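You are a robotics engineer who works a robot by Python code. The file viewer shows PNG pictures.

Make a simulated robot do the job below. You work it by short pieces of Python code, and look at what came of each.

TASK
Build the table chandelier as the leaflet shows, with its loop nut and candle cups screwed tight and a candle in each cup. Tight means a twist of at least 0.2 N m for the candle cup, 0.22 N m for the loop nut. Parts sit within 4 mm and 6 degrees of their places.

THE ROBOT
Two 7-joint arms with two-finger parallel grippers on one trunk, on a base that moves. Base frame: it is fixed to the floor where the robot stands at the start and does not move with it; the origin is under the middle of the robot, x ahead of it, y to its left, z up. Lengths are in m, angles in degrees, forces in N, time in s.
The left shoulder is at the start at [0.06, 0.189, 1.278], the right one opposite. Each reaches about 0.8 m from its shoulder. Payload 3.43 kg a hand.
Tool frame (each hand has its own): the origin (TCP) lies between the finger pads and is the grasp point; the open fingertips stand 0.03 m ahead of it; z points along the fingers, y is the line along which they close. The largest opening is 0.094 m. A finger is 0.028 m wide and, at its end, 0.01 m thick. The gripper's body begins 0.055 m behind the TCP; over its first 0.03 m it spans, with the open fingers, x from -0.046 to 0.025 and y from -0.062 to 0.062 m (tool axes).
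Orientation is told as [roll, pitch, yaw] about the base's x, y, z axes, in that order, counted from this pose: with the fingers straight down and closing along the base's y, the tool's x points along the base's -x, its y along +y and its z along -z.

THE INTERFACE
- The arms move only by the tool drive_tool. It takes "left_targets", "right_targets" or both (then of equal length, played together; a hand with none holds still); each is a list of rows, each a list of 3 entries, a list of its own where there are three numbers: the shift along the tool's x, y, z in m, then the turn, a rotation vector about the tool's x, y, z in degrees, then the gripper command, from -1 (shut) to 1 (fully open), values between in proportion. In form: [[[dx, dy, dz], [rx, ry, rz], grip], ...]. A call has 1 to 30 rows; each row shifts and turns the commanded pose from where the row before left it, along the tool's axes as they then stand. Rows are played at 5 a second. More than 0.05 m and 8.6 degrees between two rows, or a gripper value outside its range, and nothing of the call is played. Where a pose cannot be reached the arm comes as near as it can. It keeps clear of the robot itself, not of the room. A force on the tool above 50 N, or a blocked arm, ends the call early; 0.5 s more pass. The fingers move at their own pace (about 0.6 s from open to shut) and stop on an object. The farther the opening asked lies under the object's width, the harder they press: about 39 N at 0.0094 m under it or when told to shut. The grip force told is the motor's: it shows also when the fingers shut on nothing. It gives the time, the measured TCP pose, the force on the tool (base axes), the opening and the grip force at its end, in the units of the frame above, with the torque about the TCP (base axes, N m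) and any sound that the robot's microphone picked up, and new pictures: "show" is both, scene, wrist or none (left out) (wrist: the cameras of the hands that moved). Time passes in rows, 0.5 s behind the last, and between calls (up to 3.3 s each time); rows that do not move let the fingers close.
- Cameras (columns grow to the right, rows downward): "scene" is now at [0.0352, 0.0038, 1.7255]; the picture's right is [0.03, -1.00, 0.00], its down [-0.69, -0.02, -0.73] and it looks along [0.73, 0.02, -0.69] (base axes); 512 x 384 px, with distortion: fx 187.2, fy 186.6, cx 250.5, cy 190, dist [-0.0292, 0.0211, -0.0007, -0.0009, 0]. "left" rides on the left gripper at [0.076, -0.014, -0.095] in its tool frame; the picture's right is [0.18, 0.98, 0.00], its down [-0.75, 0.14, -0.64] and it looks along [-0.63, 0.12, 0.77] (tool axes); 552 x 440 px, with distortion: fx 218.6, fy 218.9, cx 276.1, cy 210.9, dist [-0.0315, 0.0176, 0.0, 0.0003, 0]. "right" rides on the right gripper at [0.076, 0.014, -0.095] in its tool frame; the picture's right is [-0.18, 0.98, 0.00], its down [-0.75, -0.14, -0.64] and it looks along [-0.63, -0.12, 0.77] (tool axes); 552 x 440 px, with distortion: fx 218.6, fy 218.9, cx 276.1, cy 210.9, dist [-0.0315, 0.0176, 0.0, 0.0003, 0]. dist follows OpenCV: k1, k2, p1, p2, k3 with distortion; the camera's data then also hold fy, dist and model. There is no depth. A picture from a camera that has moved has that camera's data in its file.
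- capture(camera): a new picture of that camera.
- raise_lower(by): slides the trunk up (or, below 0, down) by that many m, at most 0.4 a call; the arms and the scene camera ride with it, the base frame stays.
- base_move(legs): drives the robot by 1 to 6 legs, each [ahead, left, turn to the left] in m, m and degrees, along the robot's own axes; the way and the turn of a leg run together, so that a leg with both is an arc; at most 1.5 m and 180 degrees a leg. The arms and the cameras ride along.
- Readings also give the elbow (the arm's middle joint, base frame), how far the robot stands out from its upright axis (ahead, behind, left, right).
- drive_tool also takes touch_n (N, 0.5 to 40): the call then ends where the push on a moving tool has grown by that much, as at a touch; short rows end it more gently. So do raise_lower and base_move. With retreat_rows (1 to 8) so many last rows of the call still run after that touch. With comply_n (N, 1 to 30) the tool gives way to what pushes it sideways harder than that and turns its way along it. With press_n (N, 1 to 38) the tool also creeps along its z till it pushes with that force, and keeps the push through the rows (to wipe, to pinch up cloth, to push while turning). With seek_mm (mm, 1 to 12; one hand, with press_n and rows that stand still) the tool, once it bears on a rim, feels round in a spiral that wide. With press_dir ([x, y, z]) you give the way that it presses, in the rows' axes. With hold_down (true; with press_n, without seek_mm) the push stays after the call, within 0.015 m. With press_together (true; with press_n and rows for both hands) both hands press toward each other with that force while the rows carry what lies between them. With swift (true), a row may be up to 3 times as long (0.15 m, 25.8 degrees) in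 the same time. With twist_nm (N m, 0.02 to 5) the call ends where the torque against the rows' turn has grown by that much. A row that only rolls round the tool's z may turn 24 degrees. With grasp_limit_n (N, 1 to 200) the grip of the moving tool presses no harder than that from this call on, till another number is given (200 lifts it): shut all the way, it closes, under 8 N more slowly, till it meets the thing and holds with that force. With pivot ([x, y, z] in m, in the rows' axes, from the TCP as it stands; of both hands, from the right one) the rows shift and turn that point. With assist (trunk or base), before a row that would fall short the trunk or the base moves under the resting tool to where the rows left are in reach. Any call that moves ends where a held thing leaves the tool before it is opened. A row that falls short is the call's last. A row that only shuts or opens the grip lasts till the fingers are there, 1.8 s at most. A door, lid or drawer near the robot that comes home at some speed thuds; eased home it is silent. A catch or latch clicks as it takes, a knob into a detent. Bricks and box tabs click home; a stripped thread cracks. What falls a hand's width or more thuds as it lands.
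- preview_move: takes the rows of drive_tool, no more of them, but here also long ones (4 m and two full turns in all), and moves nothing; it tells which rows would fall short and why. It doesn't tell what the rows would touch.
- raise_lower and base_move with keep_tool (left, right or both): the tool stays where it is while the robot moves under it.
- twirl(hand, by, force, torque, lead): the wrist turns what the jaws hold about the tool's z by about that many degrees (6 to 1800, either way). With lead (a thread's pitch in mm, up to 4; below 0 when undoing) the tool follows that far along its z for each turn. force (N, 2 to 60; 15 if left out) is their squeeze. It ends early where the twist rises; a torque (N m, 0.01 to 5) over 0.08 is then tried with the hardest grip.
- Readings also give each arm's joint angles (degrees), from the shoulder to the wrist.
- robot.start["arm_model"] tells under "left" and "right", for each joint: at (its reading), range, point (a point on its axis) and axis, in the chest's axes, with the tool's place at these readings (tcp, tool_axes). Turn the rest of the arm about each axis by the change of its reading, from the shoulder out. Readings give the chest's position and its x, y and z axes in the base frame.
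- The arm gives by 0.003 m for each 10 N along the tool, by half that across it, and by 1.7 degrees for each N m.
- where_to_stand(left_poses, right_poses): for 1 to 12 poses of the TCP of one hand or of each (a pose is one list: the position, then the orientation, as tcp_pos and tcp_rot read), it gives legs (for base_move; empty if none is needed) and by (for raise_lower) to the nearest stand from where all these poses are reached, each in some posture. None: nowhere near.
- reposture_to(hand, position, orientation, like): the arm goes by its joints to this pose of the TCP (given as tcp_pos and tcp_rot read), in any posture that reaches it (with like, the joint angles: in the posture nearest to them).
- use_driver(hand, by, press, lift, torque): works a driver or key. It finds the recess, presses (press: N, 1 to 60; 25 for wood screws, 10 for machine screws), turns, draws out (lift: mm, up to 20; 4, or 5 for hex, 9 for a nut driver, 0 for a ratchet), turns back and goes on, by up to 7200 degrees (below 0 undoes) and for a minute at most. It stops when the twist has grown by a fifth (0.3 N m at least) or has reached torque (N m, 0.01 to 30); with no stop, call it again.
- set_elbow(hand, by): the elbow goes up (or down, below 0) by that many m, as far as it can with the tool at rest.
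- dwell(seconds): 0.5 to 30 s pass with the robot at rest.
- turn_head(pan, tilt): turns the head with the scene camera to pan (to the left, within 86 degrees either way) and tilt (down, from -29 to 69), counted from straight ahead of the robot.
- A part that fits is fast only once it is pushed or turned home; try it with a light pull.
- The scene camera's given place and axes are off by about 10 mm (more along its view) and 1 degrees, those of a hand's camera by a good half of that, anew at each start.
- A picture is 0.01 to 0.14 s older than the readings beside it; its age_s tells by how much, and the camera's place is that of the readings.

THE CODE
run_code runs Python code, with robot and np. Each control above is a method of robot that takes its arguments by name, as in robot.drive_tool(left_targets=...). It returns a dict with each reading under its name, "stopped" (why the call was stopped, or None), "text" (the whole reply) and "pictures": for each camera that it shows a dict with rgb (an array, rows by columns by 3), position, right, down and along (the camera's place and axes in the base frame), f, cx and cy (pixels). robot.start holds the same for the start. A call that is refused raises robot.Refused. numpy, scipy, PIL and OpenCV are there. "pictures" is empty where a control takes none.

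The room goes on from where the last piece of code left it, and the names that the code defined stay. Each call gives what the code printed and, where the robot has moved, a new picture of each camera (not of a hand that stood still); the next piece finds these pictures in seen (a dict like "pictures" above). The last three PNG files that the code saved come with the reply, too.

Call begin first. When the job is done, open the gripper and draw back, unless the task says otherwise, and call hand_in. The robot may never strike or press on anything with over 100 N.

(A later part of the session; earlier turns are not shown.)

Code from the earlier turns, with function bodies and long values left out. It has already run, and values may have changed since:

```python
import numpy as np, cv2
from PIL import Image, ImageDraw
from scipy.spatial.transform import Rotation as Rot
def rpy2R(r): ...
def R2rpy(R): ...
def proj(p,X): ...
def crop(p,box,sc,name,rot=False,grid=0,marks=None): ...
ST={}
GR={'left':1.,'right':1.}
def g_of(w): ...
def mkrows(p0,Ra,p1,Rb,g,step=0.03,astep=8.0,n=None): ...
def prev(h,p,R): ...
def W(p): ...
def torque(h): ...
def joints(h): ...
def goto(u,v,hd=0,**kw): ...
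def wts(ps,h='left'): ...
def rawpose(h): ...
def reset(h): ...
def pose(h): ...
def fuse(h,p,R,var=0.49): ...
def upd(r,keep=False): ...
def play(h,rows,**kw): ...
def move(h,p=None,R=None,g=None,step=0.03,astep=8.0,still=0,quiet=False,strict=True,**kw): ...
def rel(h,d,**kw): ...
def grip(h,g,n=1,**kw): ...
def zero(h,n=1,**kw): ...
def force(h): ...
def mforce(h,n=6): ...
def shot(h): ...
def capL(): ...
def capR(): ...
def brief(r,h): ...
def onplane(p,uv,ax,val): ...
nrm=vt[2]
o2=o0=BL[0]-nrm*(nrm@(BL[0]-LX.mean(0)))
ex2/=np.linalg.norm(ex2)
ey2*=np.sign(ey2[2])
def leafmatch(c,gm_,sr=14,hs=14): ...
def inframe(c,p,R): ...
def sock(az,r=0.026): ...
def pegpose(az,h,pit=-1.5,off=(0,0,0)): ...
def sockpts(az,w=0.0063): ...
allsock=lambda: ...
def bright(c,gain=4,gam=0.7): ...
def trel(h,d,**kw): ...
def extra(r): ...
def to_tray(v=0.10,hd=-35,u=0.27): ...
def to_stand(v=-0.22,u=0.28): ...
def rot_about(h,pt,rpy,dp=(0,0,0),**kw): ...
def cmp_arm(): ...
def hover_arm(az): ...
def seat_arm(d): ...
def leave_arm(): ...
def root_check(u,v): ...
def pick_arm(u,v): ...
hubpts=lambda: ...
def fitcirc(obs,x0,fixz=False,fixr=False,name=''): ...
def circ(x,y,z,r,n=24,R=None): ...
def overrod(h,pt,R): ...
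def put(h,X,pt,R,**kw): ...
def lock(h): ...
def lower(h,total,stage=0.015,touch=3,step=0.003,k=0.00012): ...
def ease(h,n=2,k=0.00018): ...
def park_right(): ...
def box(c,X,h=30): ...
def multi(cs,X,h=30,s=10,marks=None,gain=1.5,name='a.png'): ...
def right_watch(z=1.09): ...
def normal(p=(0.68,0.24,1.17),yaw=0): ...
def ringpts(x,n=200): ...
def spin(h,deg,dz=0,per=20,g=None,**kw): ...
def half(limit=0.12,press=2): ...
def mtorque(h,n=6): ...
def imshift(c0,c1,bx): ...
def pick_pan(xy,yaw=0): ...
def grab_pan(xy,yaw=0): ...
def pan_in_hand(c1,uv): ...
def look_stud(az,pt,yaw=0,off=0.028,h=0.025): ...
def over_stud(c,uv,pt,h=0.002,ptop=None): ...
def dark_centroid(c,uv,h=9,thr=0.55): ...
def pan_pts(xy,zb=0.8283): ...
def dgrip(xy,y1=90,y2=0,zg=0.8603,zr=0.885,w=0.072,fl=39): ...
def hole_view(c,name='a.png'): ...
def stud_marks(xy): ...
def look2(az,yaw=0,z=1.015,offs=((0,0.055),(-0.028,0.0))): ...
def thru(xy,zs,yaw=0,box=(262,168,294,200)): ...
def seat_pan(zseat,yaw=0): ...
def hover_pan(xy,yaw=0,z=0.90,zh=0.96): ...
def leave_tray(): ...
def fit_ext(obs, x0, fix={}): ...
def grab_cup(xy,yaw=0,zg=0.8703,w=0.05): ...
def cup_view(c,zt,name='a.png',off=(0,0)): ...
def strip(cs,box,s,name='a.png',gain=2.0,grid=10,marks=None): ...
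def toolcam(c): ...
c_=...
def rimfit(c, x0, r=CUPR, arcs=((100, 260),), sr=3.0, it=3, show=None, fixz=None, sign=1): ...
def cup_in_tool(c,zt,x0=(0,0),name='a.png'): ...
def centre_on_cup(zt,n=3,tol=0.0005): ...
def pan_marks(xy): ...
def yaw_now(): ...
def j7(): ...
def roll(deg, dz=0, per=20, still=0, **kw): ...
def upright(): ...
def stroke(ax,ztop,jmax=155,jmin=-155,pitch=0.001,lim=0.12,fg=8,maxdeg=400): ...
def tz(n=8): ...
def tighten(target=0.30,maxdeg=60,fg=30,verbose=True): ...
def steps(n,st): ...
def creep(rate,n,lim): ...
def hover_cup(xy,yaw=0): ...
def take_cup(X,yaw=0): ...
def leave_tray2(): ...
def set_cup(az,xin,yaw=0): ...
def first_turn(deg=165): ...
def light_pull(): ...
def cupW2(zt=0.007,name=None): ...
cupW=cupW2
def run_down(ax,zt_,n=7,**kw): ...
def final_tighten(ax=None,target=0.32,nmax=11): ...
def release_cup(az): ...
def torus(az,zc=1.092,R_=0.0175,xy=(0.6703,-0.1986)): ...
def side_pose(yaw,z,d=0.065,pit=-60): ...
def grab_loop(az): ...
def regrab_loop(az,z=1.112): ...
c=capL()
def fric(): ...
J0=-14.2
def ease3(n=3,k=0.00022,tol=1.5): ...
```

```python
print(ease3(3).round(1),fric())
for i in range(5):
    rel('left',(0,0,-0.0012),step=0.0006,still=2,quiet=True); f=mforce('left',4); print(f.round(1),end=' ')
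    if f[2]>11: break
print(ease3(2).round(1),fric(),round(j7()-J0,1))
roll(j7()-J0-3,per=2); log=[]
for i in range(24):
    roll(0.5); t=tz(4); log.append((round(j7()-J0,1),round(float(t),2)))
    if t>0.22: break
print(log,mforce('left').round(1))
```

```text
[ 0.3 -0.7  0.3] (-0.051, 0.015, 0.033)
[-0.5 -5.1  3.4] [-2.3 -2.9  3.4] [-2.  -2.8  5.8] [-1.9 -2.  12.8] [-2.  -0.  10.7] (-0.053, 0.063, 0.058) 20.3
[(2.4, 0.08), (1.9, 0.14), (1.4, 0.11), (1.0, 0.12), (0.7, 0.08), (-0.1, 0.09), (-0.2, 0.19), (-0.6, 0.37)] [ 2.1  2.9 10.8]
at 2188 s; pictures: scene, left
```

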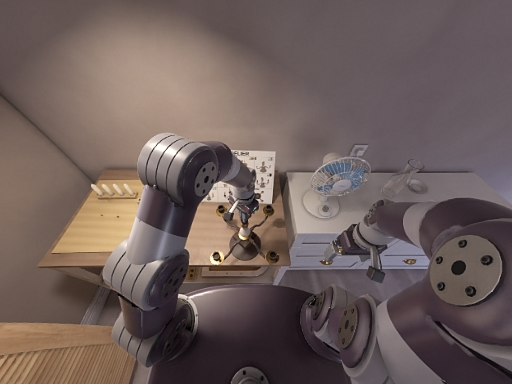

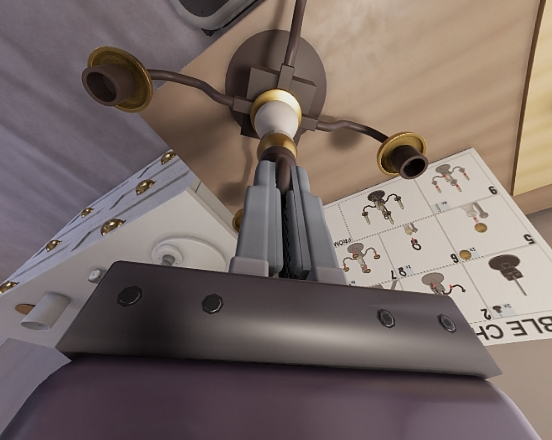

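```python
roll(-0.4); rel('left',(0,0,0.0035),step=0.001,still=2,quiet=True); print(mforce('left').round(1),mtorque('left').round(2),j7())
grip('left',g_of(0.014)); grip('left',g_of(0.04))
p=pose('left')[0]; move('left',(p[0],p[1],1.17),upright(),step=0.01,quiet=True)
print(o2,ex2,ey2,nrm)
def leaf_rect(c,box=(0,0.43,0,0.30),res=0.0004):
    xs=np.arange(box[0],box[1],res); ys=np.arange(box[3],box[2],-res); G=o2+xs[None,:,None]*ex2+ys[:,None,None]*ey2
    q=proj(c,G.reshape(-1,3)).reshape(len(ys),len(xs),2).astype(np.float32)
    return cv2.remap(c['rgb'],q[...,0],q[...,1],cv2.INTER_CUBIC)
for k in('G1','G2','G3','K1','K2','K3','K4','M1','M2','M3','M4','M5','M6','F1','F2','H','H1','Q','A','B','D','E'):
    c=globals()[k]; c=W(c); print(k,np.round(c['position'],3),np.round(c['along'],2),c['rgb'].shape[:2])
```

```text
[2.  2.3 3.9] [-0.01  0.06  0.29] -14.9
left pos [ 0.6694 -0.1976  1.1144] rot [ -0.2  -0.2 -41.2] Fm [ 0.1  0.7 -0.7] T [ 0.01 -0.    0.02] w 0.0136 gf 0.0 stop: None 
left pos [ 0.6699 -0.1973  1.114 ] rot [ -0.2  -0.2 -41.2] Fm [-0.3 -0.3 -0.1] T [ 0.01 -0.   -0.03] w 0.0397 gf 0.0 stop: None 
[0.928  0.0678 0.8247] [-0.0349 -0.9994  0.0066] [ 0.5002 -0.0118  0.8658] [-0.8652  0.0335  0.5003]
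G1 [ 0.642 -0.049  1.241] [ 0.63  0.13 -0.77] (440, 552)
G2 [ 0.603 -0.217  1.237] [ 0.63  0.13 -0.77] (440, 552)
G3 [ 0.635 -0.021  1.176] [ 0.39 -0.66 -0.64] (440, 552)
K1 [0.847 0.176 1.068] [ 0.62  0.14 -0.77] (440, 552)
K2 [0.851 0.176 0.996] [ 0.63  0.15 -0.76] (440, 552)
K3 [0.851 0.176 0.996] [ 0.63  0.15 -0.76] (440, 552)
K4 [0.852 0.176 1.056] [ 0.63  0.15 -0.77] (440, 552)
M1 [ 0.658 -0.236  1.092] [ 0.37  0.55 -0.75] (440, 552)
M2 [ 0.657 -0.236  1.073] [ 0.37  0.55 -0.75] (440, 552)
M3 [ 0.657 -0.236  1.069] [ 0.36  0.56 -0.75] (440, 552)
M4 [ 0.657 -0.236  1.069] [ 0.37  0.56 -0.75] (440, 552)
M5 [ 0.657 -0.236  1.07 ] [ 0.37  0.56 -0.75] (440, 552)
M6 [ 0.658 -0.235  1.043] [ 0.36  0.55 -0.75] (440, 552)
F1 [0.77  0.265 1.104] [ 0.75  0.13 -0.65] (440, 552)
F2 [0.821 0.07  1.088] [ 0.35  0.74 -0.58] (440, 552)
H [0.544 0.003 1.16 ] [ 0.16 -0.98  0.07] (440, 552)
H1 [0.524 0.063 1.238] [ 0.14 -0.65 -0.75] (440, 552)
Q [ 0.71  -0.342  1.146] [ 0.21  0.97 -0.1 ] (440, 552)
A [ 0.746 -0.06   1.21 ] [ 0.93  0.12 -0.35] (440, 552)
B [ 0.779 -0.036  1.141] [ 0.86  0.12 -0.5 ] (440, 552)
D [0.683 0.29  1.146] [ 0.64  0.11 -0.76] (440, 552)
E [0.72  0.462 1.148] [ 0.64  0.29 -0.71] (440, 552)
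at 2196 s; pictures: scene, left
```

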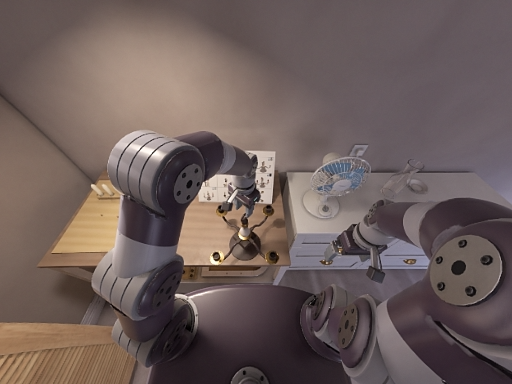

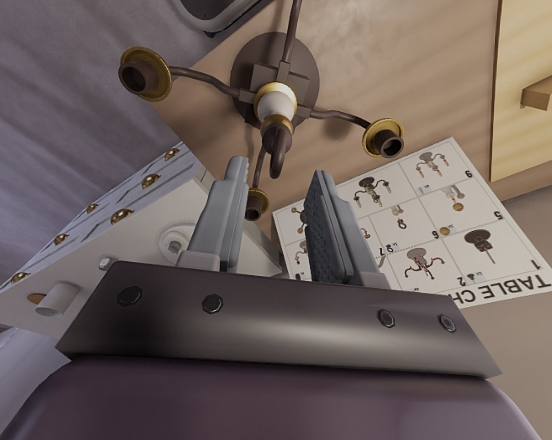

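```python
move('left',(0.76,-0.20,1.17),(0,-15,0),g=1.0,quiet=True)
lv=[]
for p in((0.955,-0.20,1.075),(0.955,-0.29,1.075)):
    r=prev('left',p,(0,-35,0))
    if 'every row' not in r['text']: break
    move('left',p,(0,-35,0),step=0.02,still=2,quiet=True); lv.append(capL())
if len(lv)==2:
    a=leaf_rect(lv[0],(0.21,0.325,0.165,0.275),0.00015); b=leaf_rect(lv[1],(0.315,0.43,0.165,0.275),0.00015)
    Image.fromarray(np.hstack([a,b])).save('a.png')
```

```text
every row is in reach
every row is in reach
at 2203 s; pictures: scene, left, a.png
```

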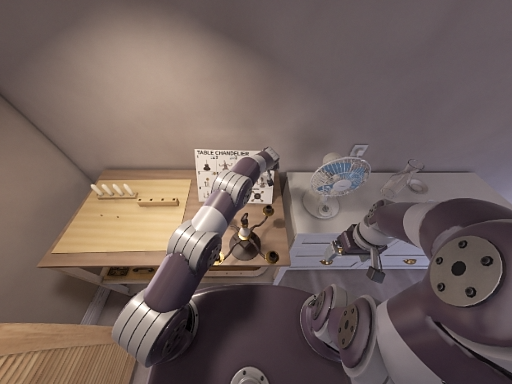

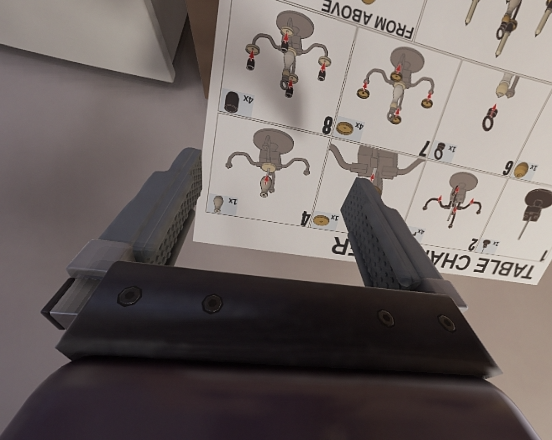

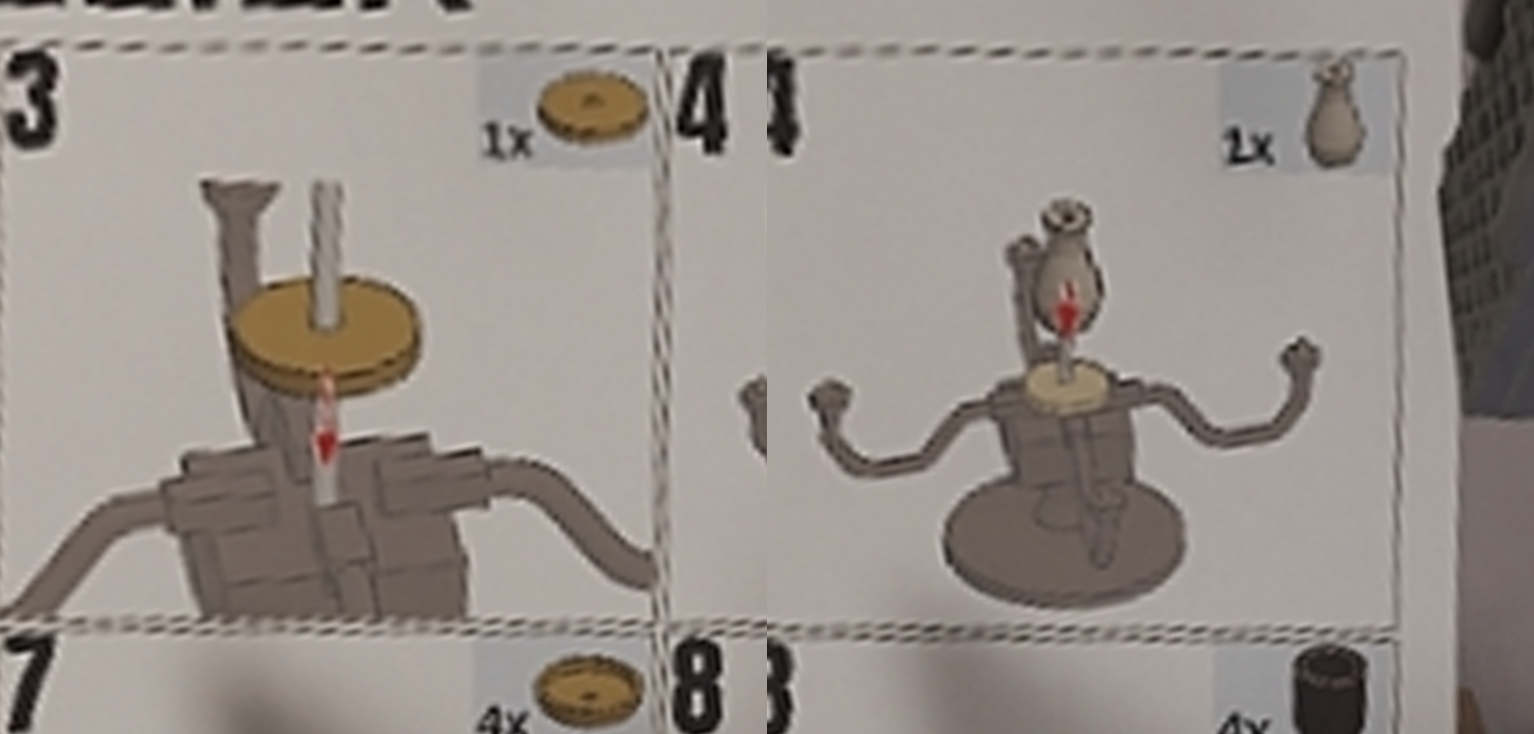

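```python
lv2=[]
for p,R in(((0.975,-0.315,1.06),(0,-35,0)),((0.95,-0.085,1.075),(0,-30,0)),((0.965,0.01,1.02),(0,-25,0))):
    r=prev('left',p,R)
    if 'every row' not in r['text']: break
    if p[1]>-0.2 and pose('left')[0][1]<-0.2: move('left',(0.95,-0.29,1.08),(0,-35,0),quiet=True)
    if p[1]>0: move('left',(0.95,0.01,1.075),(0,-30,0),quiet=True)
    move('left',p,R,step=0.015,still=2,quiet=True,touch_n=3); lv2.append(capL())
a=leaf_rect(lv2[0],(0.315,0.43,0.165,0.275),0.00018); b=leaf_rect(lv2[2],(0.0,0.115,0.08,0.19),0.00018); c_=leaf_rect(lv2[1],(0.105,0.22,0.08,0.19),0.00018)
Image.fromarray(np.hstack([a,b,c_])).save('a.png')
Image.fromarray(leaf_rect(lv2[1],(0.0,0.33,0.0,0.10),0.00022)).save('b.png')
```

```text
left hand would fall short: row 10 (row 10: the arm is stretched; short by 0.004 m and 0.0 degrees; no clear posture reaches the last pose from here; it does with the base 0.1 m ahead and 0.0 to the left; it does with the tool turned by [9.0, -29.0, 0.0] degrees about the base axes; with assist the robot looks for a place from which the rows are in reach)
Traceback (most recent call last):
  File "code233", line 8, in <module>
    a=leaf_rect(lv2[0],(0.315,0.43,0.165,0.275),0.00018); b=leaf_rect(lv2[2],(0.0,0.115,0.08,0.19),0.00018); c_=leaf_rect(lv2[1],(0.105,0.22,0.08,0.19),0.00018)
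                ~~~^^^
IndexError: list index out of range
at 2203 s; pictures: scene
```

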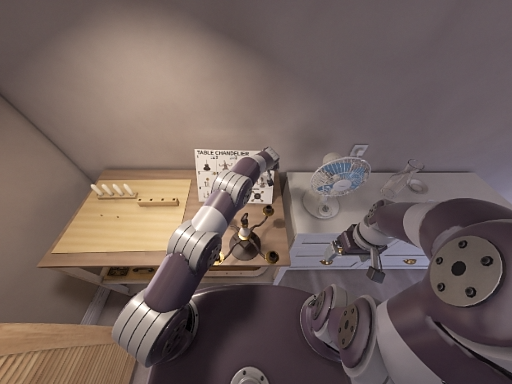

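```python
lv2=[]
move('left',(0.945,-0.085,1.075),(0,-30,0),step=0.02,quiet=True)
move('left',(0.955,-0.085,1.03),(0,-28,0),step=0.012,still=2,quiet=True,touch_n=3); lv2.append(capL())
move('left',(0.955,0.02,1.03),(0,-28,0),step=0.015,still=2,quiet=True,touch_n=3); lv2.append(capL())
b=leaf_rect(lv2[1],(0.0,0.115,0.08,0.19),0.00015); c_=leaf_rect(lv2[0],(0.105,0.22,0.08,0.19),0.00015)
Image.fromarray(np.hstack([b,c_])).save('a.png')
Image.fromarray(leaf_rect(lv2[0],(0.0,0.33,0.0,0.10),0.00022)).save('b.png')
move('left',(0.88,0.0,1.12),(0,-15,0),quiet=True)
```

```text
at 2214 s; pictures: scene, left, a.png, b.png
```

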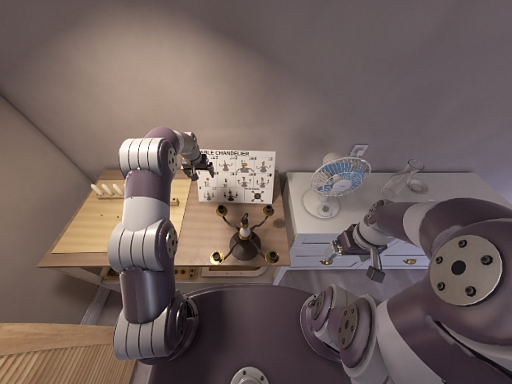

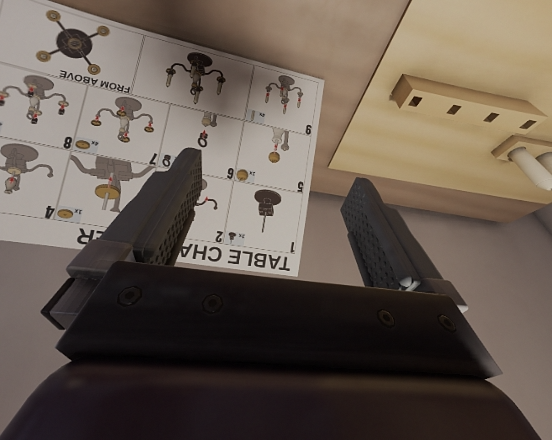

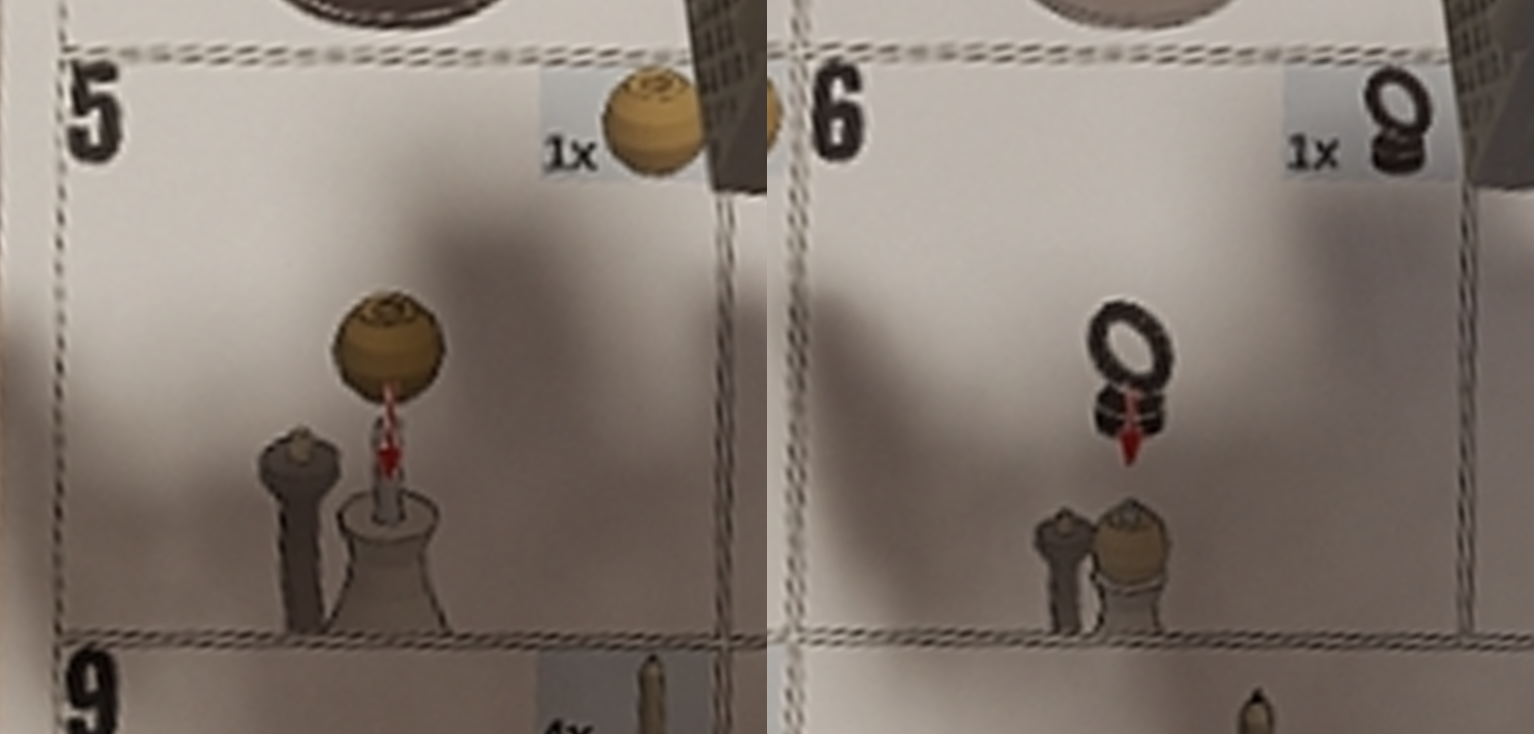

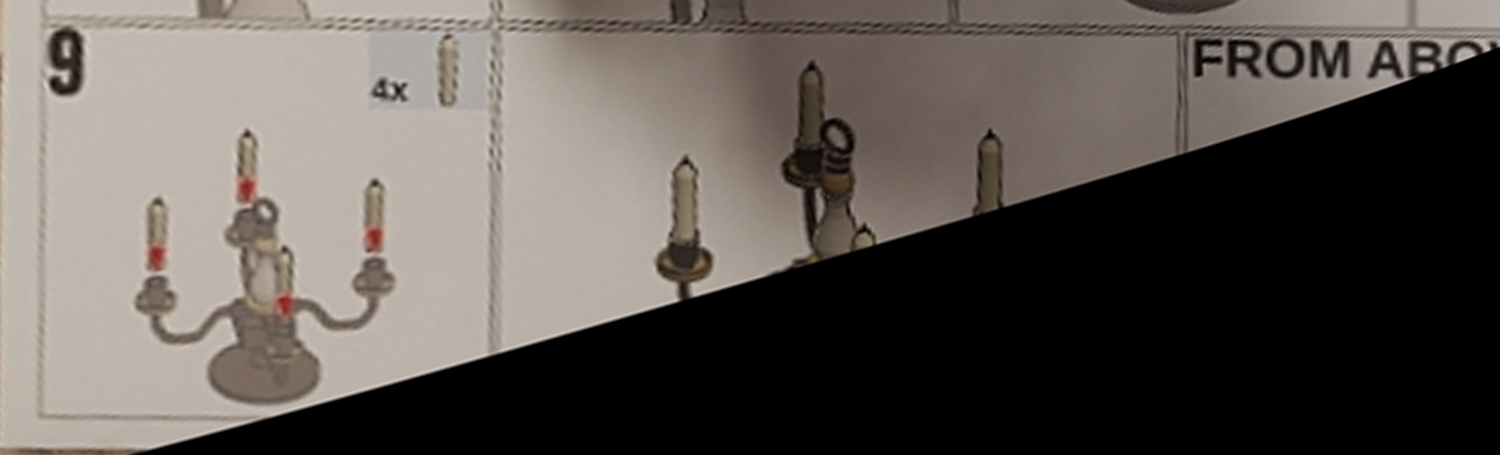

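```python
move('left',(0.80,-0.05,1.10),(0,0,0),g=g_of(0.072),quiet=True)
move('left',(0.781,-0.088,1.03),(0,0,0),still=2,quiet=True)
move('left',(0.781,-0.088,0.9955),(0,0,0),step=0.005,still=2,touch_n=3); X,x,e=cupW(); print(X.round(4),x.round(4))
r=move('left',(X[0],X[1],0.9815),(0,0,0),step=0.003,still=2,touch_n=3); assert not r['stopped']
grip('left',g_of(0.060)); grip('left',-1,grasp_limit_n=15); zero('left',2); print(ease3(2).round(1),mtorque('left').round(2))
pa=capL()
for i in range(2):
    r=creep(0.8,6,0.22)
    if r['stopped']: break
pb=capL(); strip([pa,pb],(225,135,335,260),7,gain=2.0)
```

```text
left pos [ 0.7815 -0.088   0.995 ] rot [-0.  0.  0.] Fm [-0.2  0.1 -0.4] T [0.02 0.03 0.  ] w 0.0716 gf 0.2 stop: None 
[ 0.7815 -0.0879  0.9887] [ 0.0001 -0.0003  0.0061]
left pos [ 0.7814 -0.0879  0.9816] rot [-0.  0.  0.] Fm [ 0.1  0.  -0.2] T [ 0.02  0.04 -0.03] w 0.0716 gf 0.1 stop: None 
left pos [ 0.7814 -0.088   0.9817] rot [-0.   0.1  0. ] Fm [ 0.1 -0.1 -0. ] T [ 0.   -0.02  0.  ] w 0.0611 gf 0.0 stop: None 
left pos [ 0.7814 -0.0881  0.9816] rot [-0.1  0.1  0. ] Fm [0.3 0.7 0.2] T [-0.08  0.02 -0.01] w 0.0546 gf 14.0 stop: None 
[0.9 1.  1.2] [-0.05 -0.01  0.04]
rate 0.8 t0 0.01 turned 0.5 T end [ 0.02 -0.01 -0.08] F [-0.3 -0.4  0.6] stopped in row 3 (left hand): the torque grew by the amount asked; the commanded pose is now the measured one
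at 2228 s; pictures: scene, left, a.png
```

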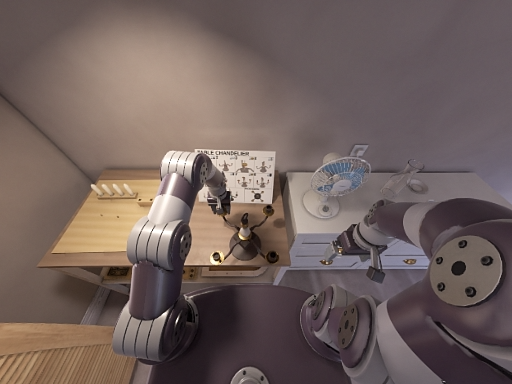

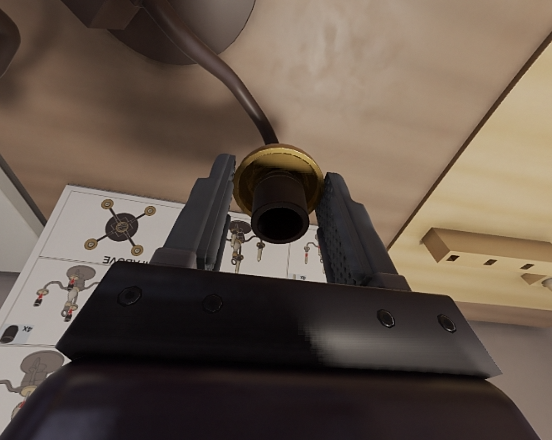

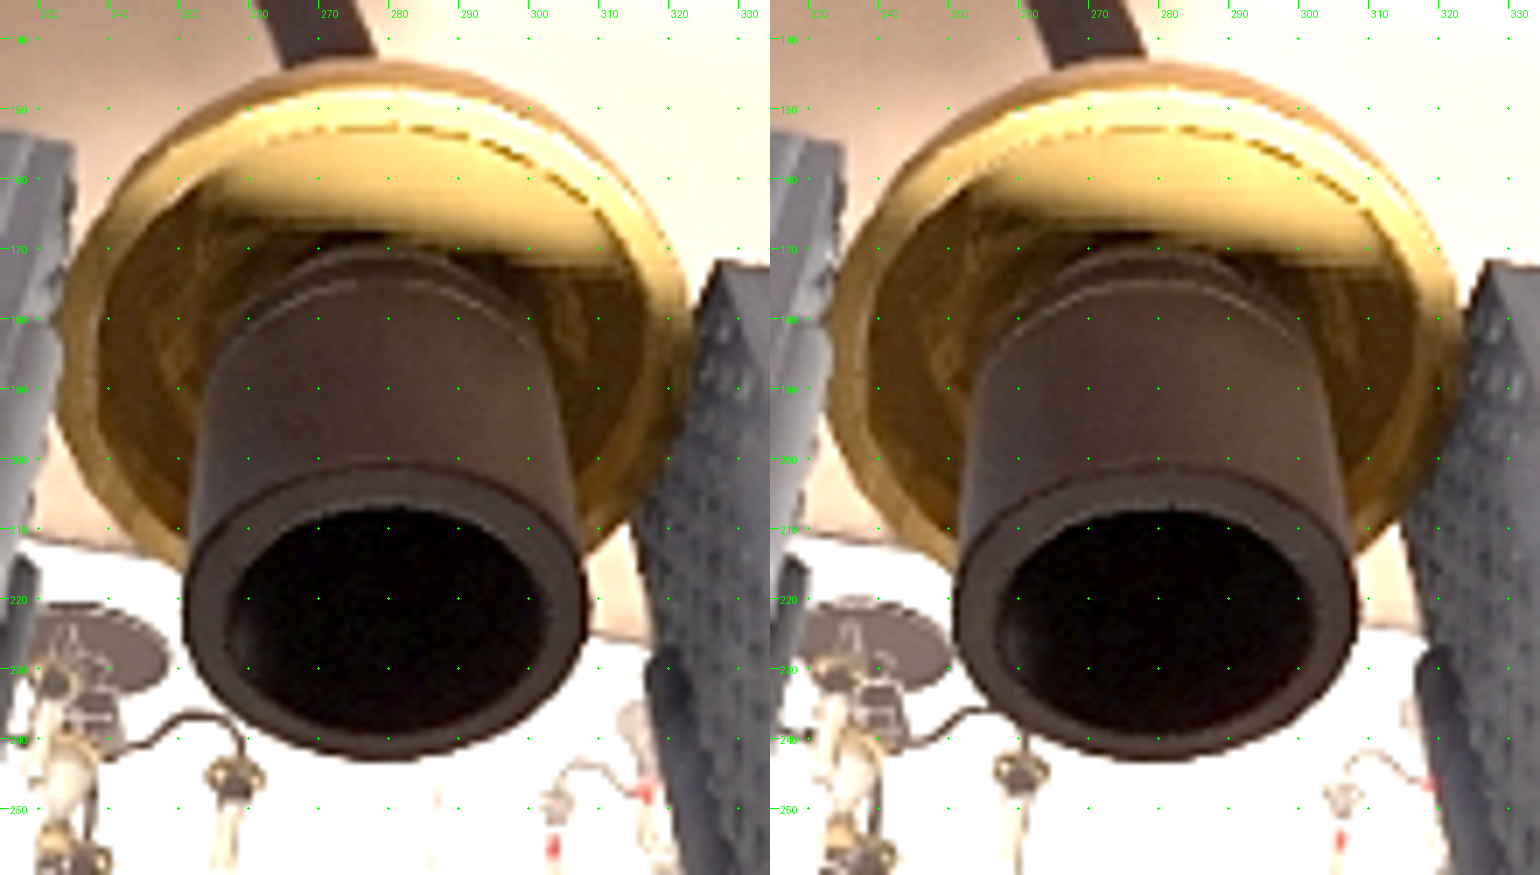

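```python
grip('left',g_of(0.060)); grip('left',g_of(0.072))
move('left',(0.781,-0.088,1.05),(0,0,0),step=0.01,quiet=True)
move('left',(0.68,-0.06,1.10),(0,-15,-50),g=g_of(0.06),step=0.02,astep=6,quiet=True)
Rb=rpy2R((0,-46,-80)); BC=np.array([0.6701,-0.1984,1.0395])
def ballp(back): return BC-Rb[:,2]*back
r=prev('left',ballp(0.07),Rb)
move('left',ballp(0.07),Rb,step=0.012,astep=4,still=2,touch_n=3); joints('left')
move('left',ballp(0.05),Rb,step=0.006,still=2,touch_n=3)
c=capL(); u,v=proj(c,BC).astype(int); t_=np.linspace(0,2*np.pi,24); ring=BC+0.016*(np.outer(np.cos(t_),c['right'])+np.outer(np.sin(t_),c['down']))
crop(c,(u-50,v-50,u+50,v+60),7,'a.png',grid=10,marks=proj(c,ring)); print(prev('left',ballp(0.021),Rb)['text'])
```

```text
left pos [ 0.7818 -0.0884  0.9806] rot [-0.1 -0.  -0.6] Fm [0.3 0.3 0.1] T [0.02 0.   0.  ] w 0.0595 gf 0.2 stop: None 
left pos [ 0.7822 -0.0883  0.9809] rot [-0.1 -0.  -0.6] Fm [ 0.3  0.3 -0. ] T [-0.01  0.01 -0.02] w 0.0717 gf 0.0 stop: None 
every row is in reach
left pos [ 0.6616 -0.1487  1.0878] rot [  0.1 -46.  -79.9] Fm [ 0.4 -0.1 -0.2] T [-0.03 -0.   -0.02] w 0.0603 gf 0.1 stop: None 
[4.6, 3.0, 60.0, 93.8, 74.0, 48.0, -148.4] elbow [ 0.496 -0.013  1.463] chest z 1.2653
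left pos [ 0.6635 -0.1632  1.0739] rot [ -0.  -45.9 -80. ] Fm [-0.1 -0.2  0. ] T [ 0.01 -0.03 -0.01] w 0.0603 gf 0.1 stop: None 
every row is in reach
every row is in reach
at 2240 s; pictures: scene, left, a.png
```

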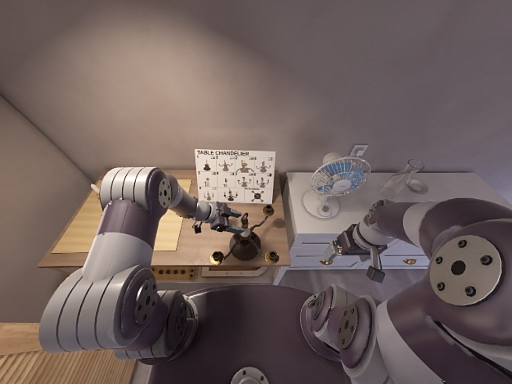

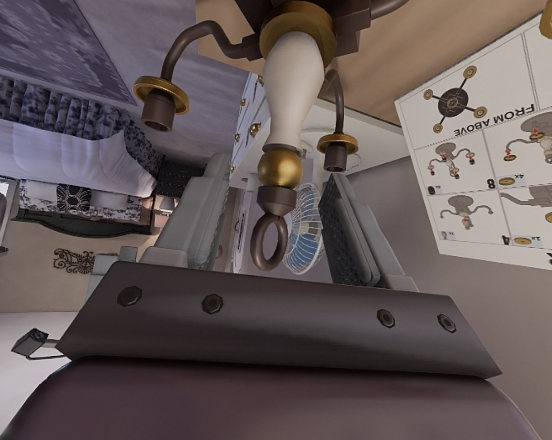

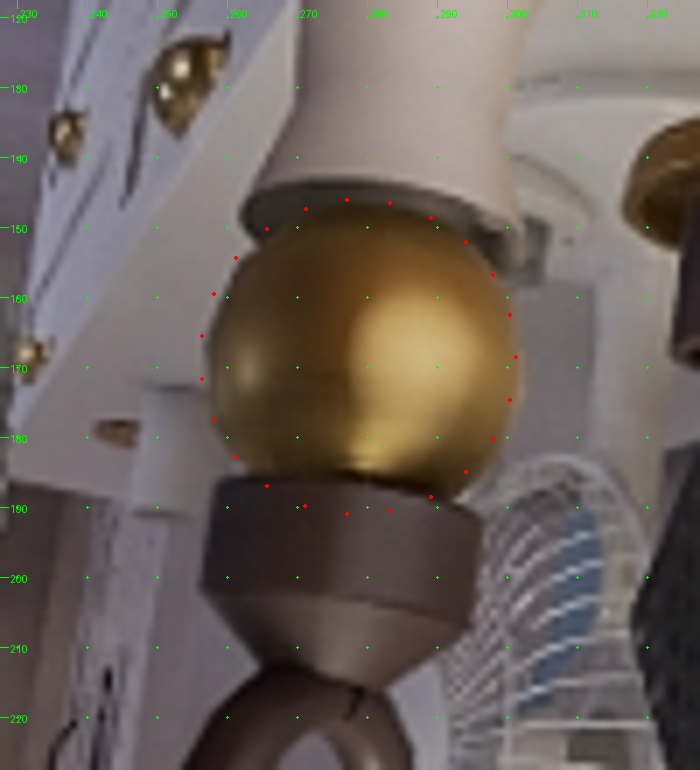

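```python
r=move('left',ballp(0.023)+[0,0,0.003],Rb,step=0.004,still=2,touch_n=3); assert not r['stopped']
b0=capL()
grip('left',g_of(0.040)); grip('left',-1,grasp_limit_n=8); zero('left',2); print(ease3(3).round(1),ST['left_grip_width'])
def axis_turn(deg,n=1):
    rows=[]; p,R=pose('left')
    for i in range(n):
        Q=Rot.from_euler('z',deg/n,degrees=True).as_matrix(); p1=BC+Q@(p-BC); rows+=mkrows(p,R,p1,Q@R,GR['left'],n=1); p,R=p1,Q@R
    return play('left',rows)
def taxis():
    f=force('left'); t=torque('left'); r_=pose('left')[0]-BC; a=t[2]+r_[0]*f[1]-r_[1]*f[0]; return round(float(a),2)
log=[]
for i in range(4):
    axis_turn(1.0,2); log.append((taxis(),force('left').round(1).tolist()))
    if abs(log[-1][0])>0.15: break
print(log)
```

```text
left pos [ 0.6668 -0.1821  1.0586] rot [ -0. -46. -80.] Fm [-0.  -0.1 -0.2] T [-0.01  0.    0.  ] w 0.0603 gf 0.1 stop: None 
left pos [ 0.6664 -0.1822  1.0587] rot [ -0.1 -46.  -79.9] Fm [ 0.1  0.1 -0.1] T [-0.01  0.01  0.01] w 0.0402 gf 0.0 stop: None 
left pos [ 0.6665 -0.1825  1.0587] rot [ -0.1 -46.  -79.8] Fm [ 0.5 -0.3  0.5] T [-0.04  0.    0.03] w 0.0317 gf 11.6 stop: None 
[ 0.6  0.9 -0.2] 0.0314
[(0.04, [0.3, -2.1, 1.4]), (0.11, [-0.7, -3.3, 0.0]), (-0.09, [-0.2, -1.2, 2.7]), (-0.07, [-0.9, -0.1, 1.8])]
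at 2249 s; pictures: scene, left
```

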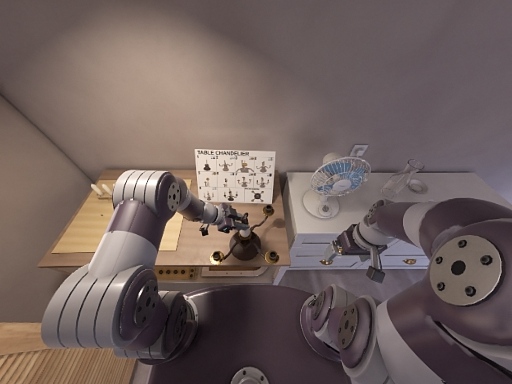

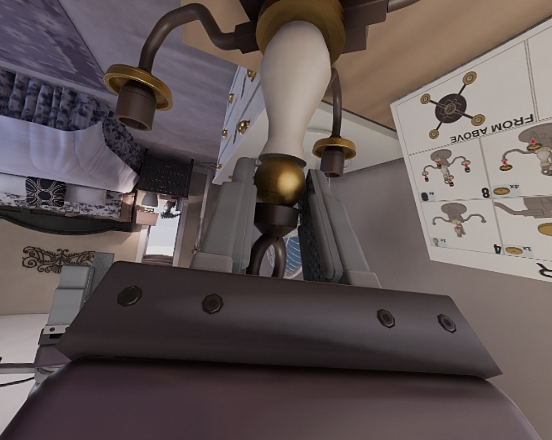

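```python
grip('left',-1,n=2,grasp_limit_n=22); print(ease3(3).round(1),ST['left_finger_force'])
def axis_turn(deg,n=1,**kw):
    rows=[]; p,R=pose('left')
    for i in range(n):
        Q=Rot.from_euler('z',deg/n,degrees=True).as_matrix(); p1=BC+Q@(p-BC); rows+=mkrows(p,R,p1,Q@R,GR['left'],n=1); p,R=p1,Q@R
    return play('left',rows,**kw)
b1=capL()
r=axis_turn(-7,7,twist_nm=0.2); print(r['stopped'],taxis(),force('left').round(1),R2rpy(pose('left')[1]).round(1))
b2=capL()
strip([b0,b1,b2],(240,130,320,280),6,gain=1.5)
```

```text
left pos [ 0.6662 -0.1831  1.0587] rot [ -0.4 -46.1 -75.8] Fm [-0.5  0.2  2. ] T [-0.06 -0.01 -0.16] w 0.0313 gf 19.2 stop: None 
[-1.2  0.6  2.1] 23.3
stopped in row 3 (left hand): the torque grew by the amount asked; the commanded pose is now the measured one 0.01 [-2.4 -2.1  1.4] [ -0.8 -45.9 -77.6]
at 2252 s; pictures: scene, a.png
```

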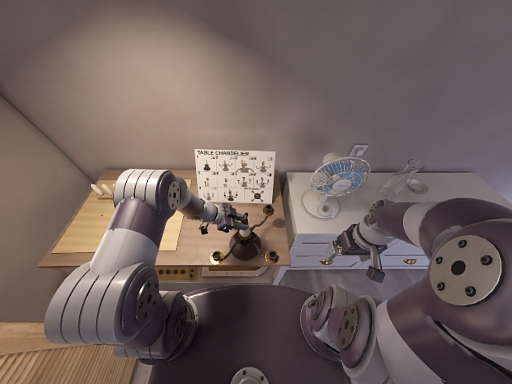

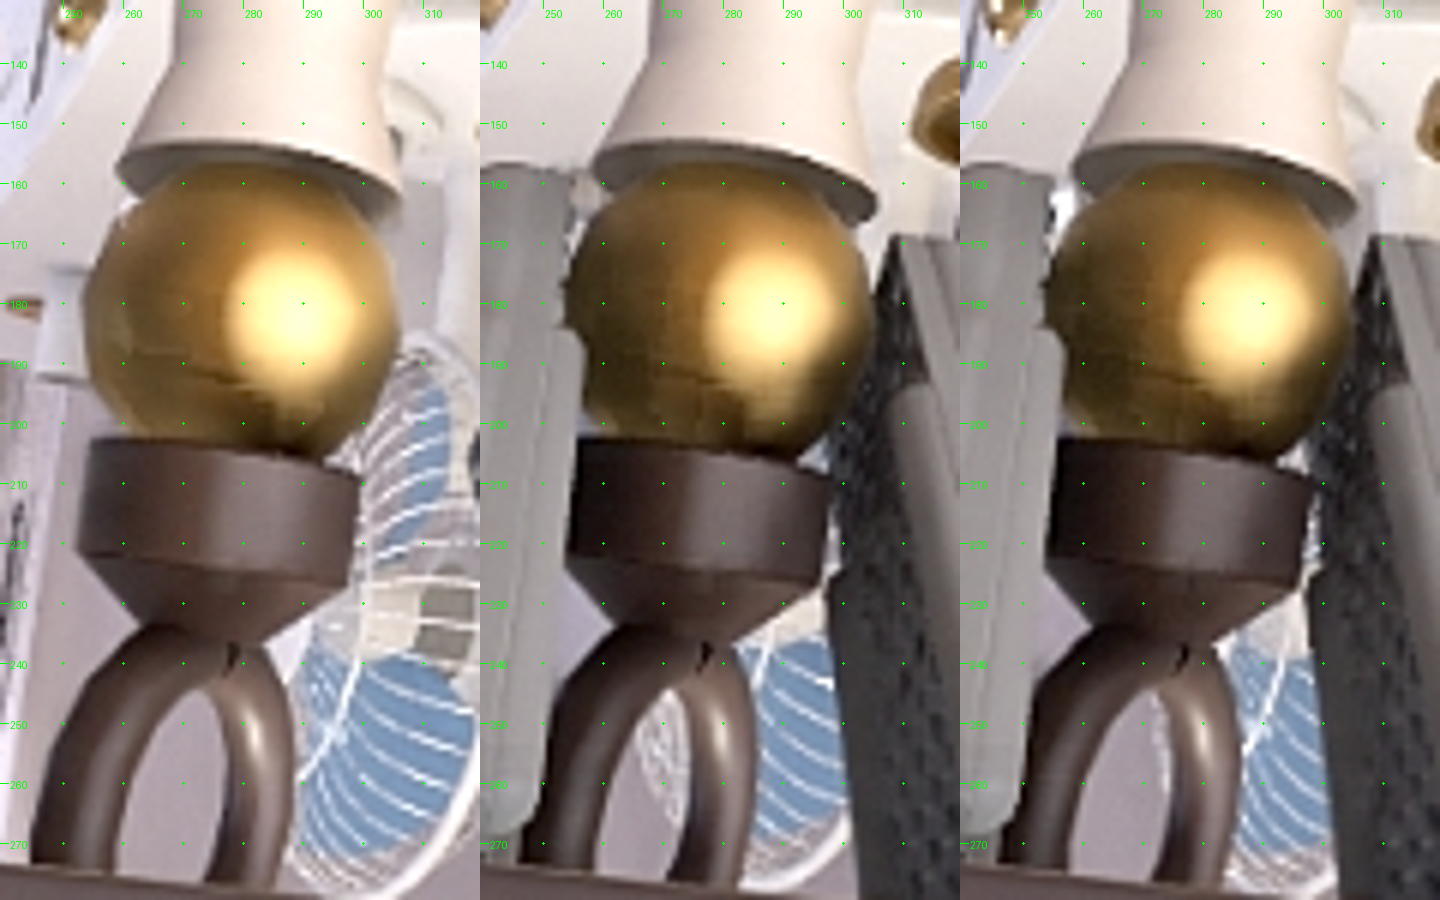

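```python
for d in(4,4,-4,-4):
    ease3(2); t0=taxis(); r=axis_turn(d,5,twist_nm=0.35); print(d,'t0',t0,'end',taxis(),torque('left').round(2),force('left').round(1),r['stopped'],R2rpy(pose('left')[1]).round(1))
b3=capL(); strip([b2,b3],(240,130,320,280),6,gain=1.5)
```

```text
4 t0 -0.04 end -0.33 [-0.01  0.   -0.34] [-0.5 -1.1  2.5] None [ -0.8 -46.  -73.8]
4 t0 -0.11 end -0.36 [-0.02 -0.   -0.36] [-0.2  1.1  2.5] None [ -0.9 -46.  -69.9]
-4 t0 -0.08 end 0.27 [-0.02  0.02  0.24] [-1.1 -1.7 -0.4] None [ -1.  -45.9 -73.6]
-4 t0 -0.02 end 0.0 [ 0.03 -0.04  0.02] [ 1.1  0.6 -0.7] stopped in row 3 (left hand): the torque grew by the amount asked; the commanded pose is now the measured one [ -0.9 -45.7 -74.1]
at 2268 s; pictures: scene, left, a.png
```

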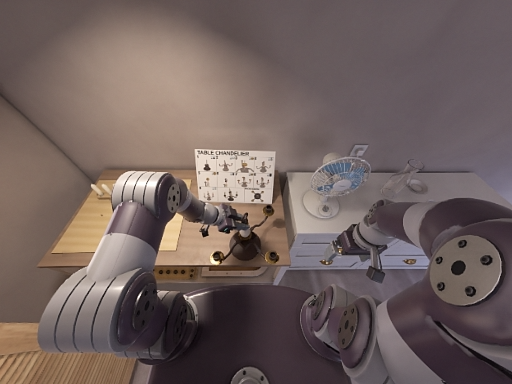

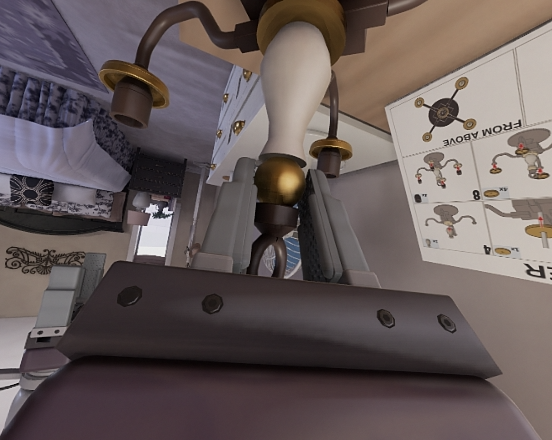

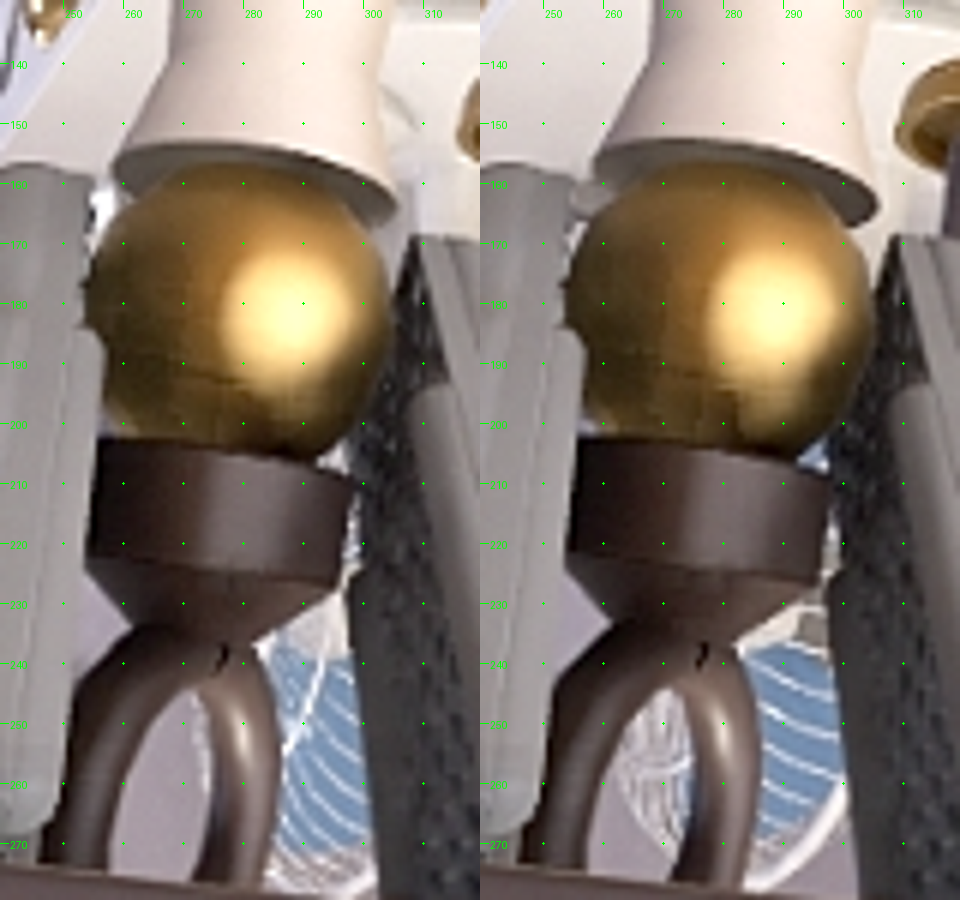

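```python
grip('left',g_of(0.038)); grip('left',g_of(0.06))
trel('left',(0,0,-0.05),step=0.01,quiet=True)
move('left',(0.665,-0.07,1.12),(0,-25,-60),step=0.015,astep=5,quiet=True)
move('left',(0.665,-0.07,1.17),(0,0,-41.5),step=0.02,astep=5,quiet=True); reset('left')
move('left',(0.6703,-0.1986,1.16),(0,0,-41.5),still=2,quiet=True); reset('left'); capL()
move('left',(0.6703,-0.1986,1.15),(0,0,-41.5),still=2); q1=capL()
move('left',(0.6703,-0.1986,1.15),(0,0,48.5),still=2); q2=capL(); joints('left')
mk=np.vstack([circ(0.6703,-0.1986,1.0635,0.0134),torus(-41.5,zc=1.0915)])
ms=multi([q1,q2],(0.6703,-0.1986,1.08),h=36,s=10,gain=2.0,marks=mk)
```

```text
left pos [ 0.6666 -0.1841  1.0599] rot [ -1.  -45.8 -74. ] Fm [ 0.2  0.2 -0.4] T [-0.02  0.01 -0.04] w 0.0381 gf 0.0 stop: None 
left pos [ 0.6663 -0.1842  1.0594] rot [ -1.  -45.8 -74. ] Fm [ 0.1  0.1 -0.3] T [0.04 0.01 0.01] w 0.0602 gf 0.1 stop: None 
left pos [ 0.6705 -0.1992  1.1498] rot [ -0.   -0.  -41.5] Fm [ 0.2 -0.3 -0.6] T [ 0.03 -0.02  0.  ] w 0.0602 gf 0.1 stop: None 
left pos [ 0.6696 -0.1991  1.1495] rot [ 0.1 -0.2 48.4] Fm [-0.3  0.2 -0.1] T [-0.02 -0.06  0.03] w 0.0602 gf 0.1 stop: None 
[-26.9, 16.1, 19.7, 100.4, -0.4, 43.9, 76.0] elbow [ 0.479 -0.1    1.526] chest z 1.2656
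at 2281 s; pictures: scene, left, a.png
```

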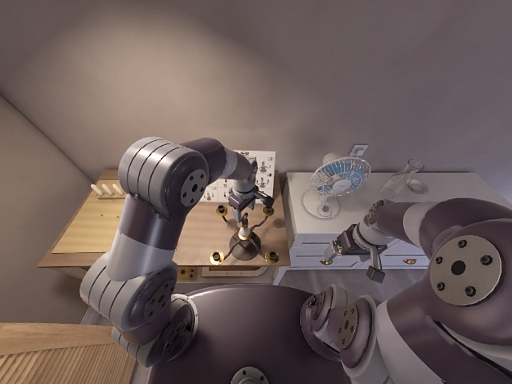

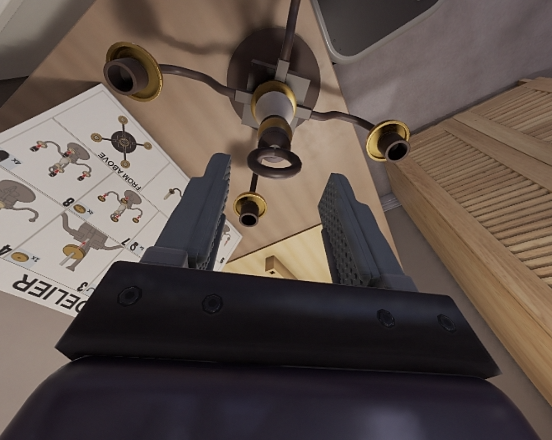

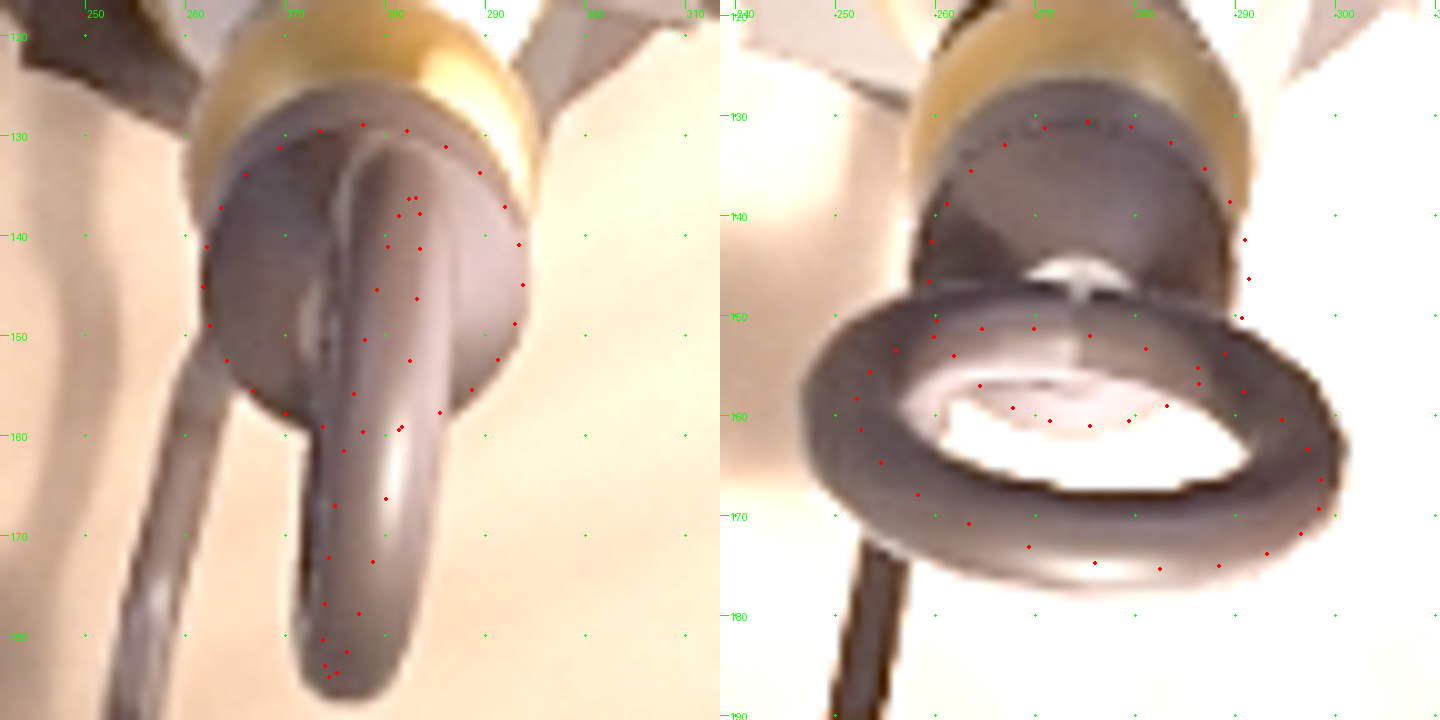

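```python
LC=np.array([0.6711,-0.1992])
def loop_grip(az,z=1.112):
    move('left',(LC[0],LC[1],max(pose('left')[0][2],z)),(0,0,az),quiet=True)
    move('left',(LC[0],LC[1],z),(0,0,az),step=0.004,still=2,touch_n=3,quiet=True); capL()
    move('left',(LC[0],LC[1],z),(0,0,az),step=0.004,still=2,quiet=True)
    play('left',[[[0,0,0],[0,0,0],g_of(0.018)]]); c=capL(); play('left',[[[0,0,0],[0,0,0],-1.]],grasp_limit_n=20); zero('left',2)
    f=ease3(2); print('gripped',pose('left')[0].round(4),'j7',j7(),'F',f.round(1),'Tz',round(tz(5),2),'w',ST['left_grip_width']); return c
w0=loop_grip(-37)
log=[]
for i in range(24):
    roll(0.5 if i<5 else 0.3); t=tz(4); log.append((round(yaw_now(),1),round(float(t),2)))
    if t>0.25: break
print(log); w1=capL()
play('left',[[[0,0,0],[0,0,0],g_of(0.024)]]); w2=capL(); upd(robot.dwell(seconds=5),keep=True); w3=capL(); upd(robot.dwell(seconds=30),keep=True); w4=capL()
strip([w0,w1,w2,w3,w4],(255,140,305,235),7,gain=2.0)
```

```text
gripped [ 0.6714 -0.199   1.1117] j7 -10.0 F [ 0.2 -0.9 -0. ] Tz 0.03 w 0.0078
[(np.float64(-37.6), 0.09), (np.float64(-38.1), 0.07), (np.float64(-38.6), 0.09), (np.float64(-39.1), 0.09), (np.float64(-39.6), 0.1), (np.float64(-39.9), 0.1), (np.float64(-40.2), 0.09), (np.float64(-40.5), 0.1), (np.float64(-40.8), 0.06), (np.float64(-41.1), 0.07), (np.float64(-41.4), 0.09), (np.float64(-41.7), 0.17), (np.float64(-42.0), 0.15), (np.float64(-42.3), 0.35)]
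at 2353 s; pictures: scene, left, a.png
```

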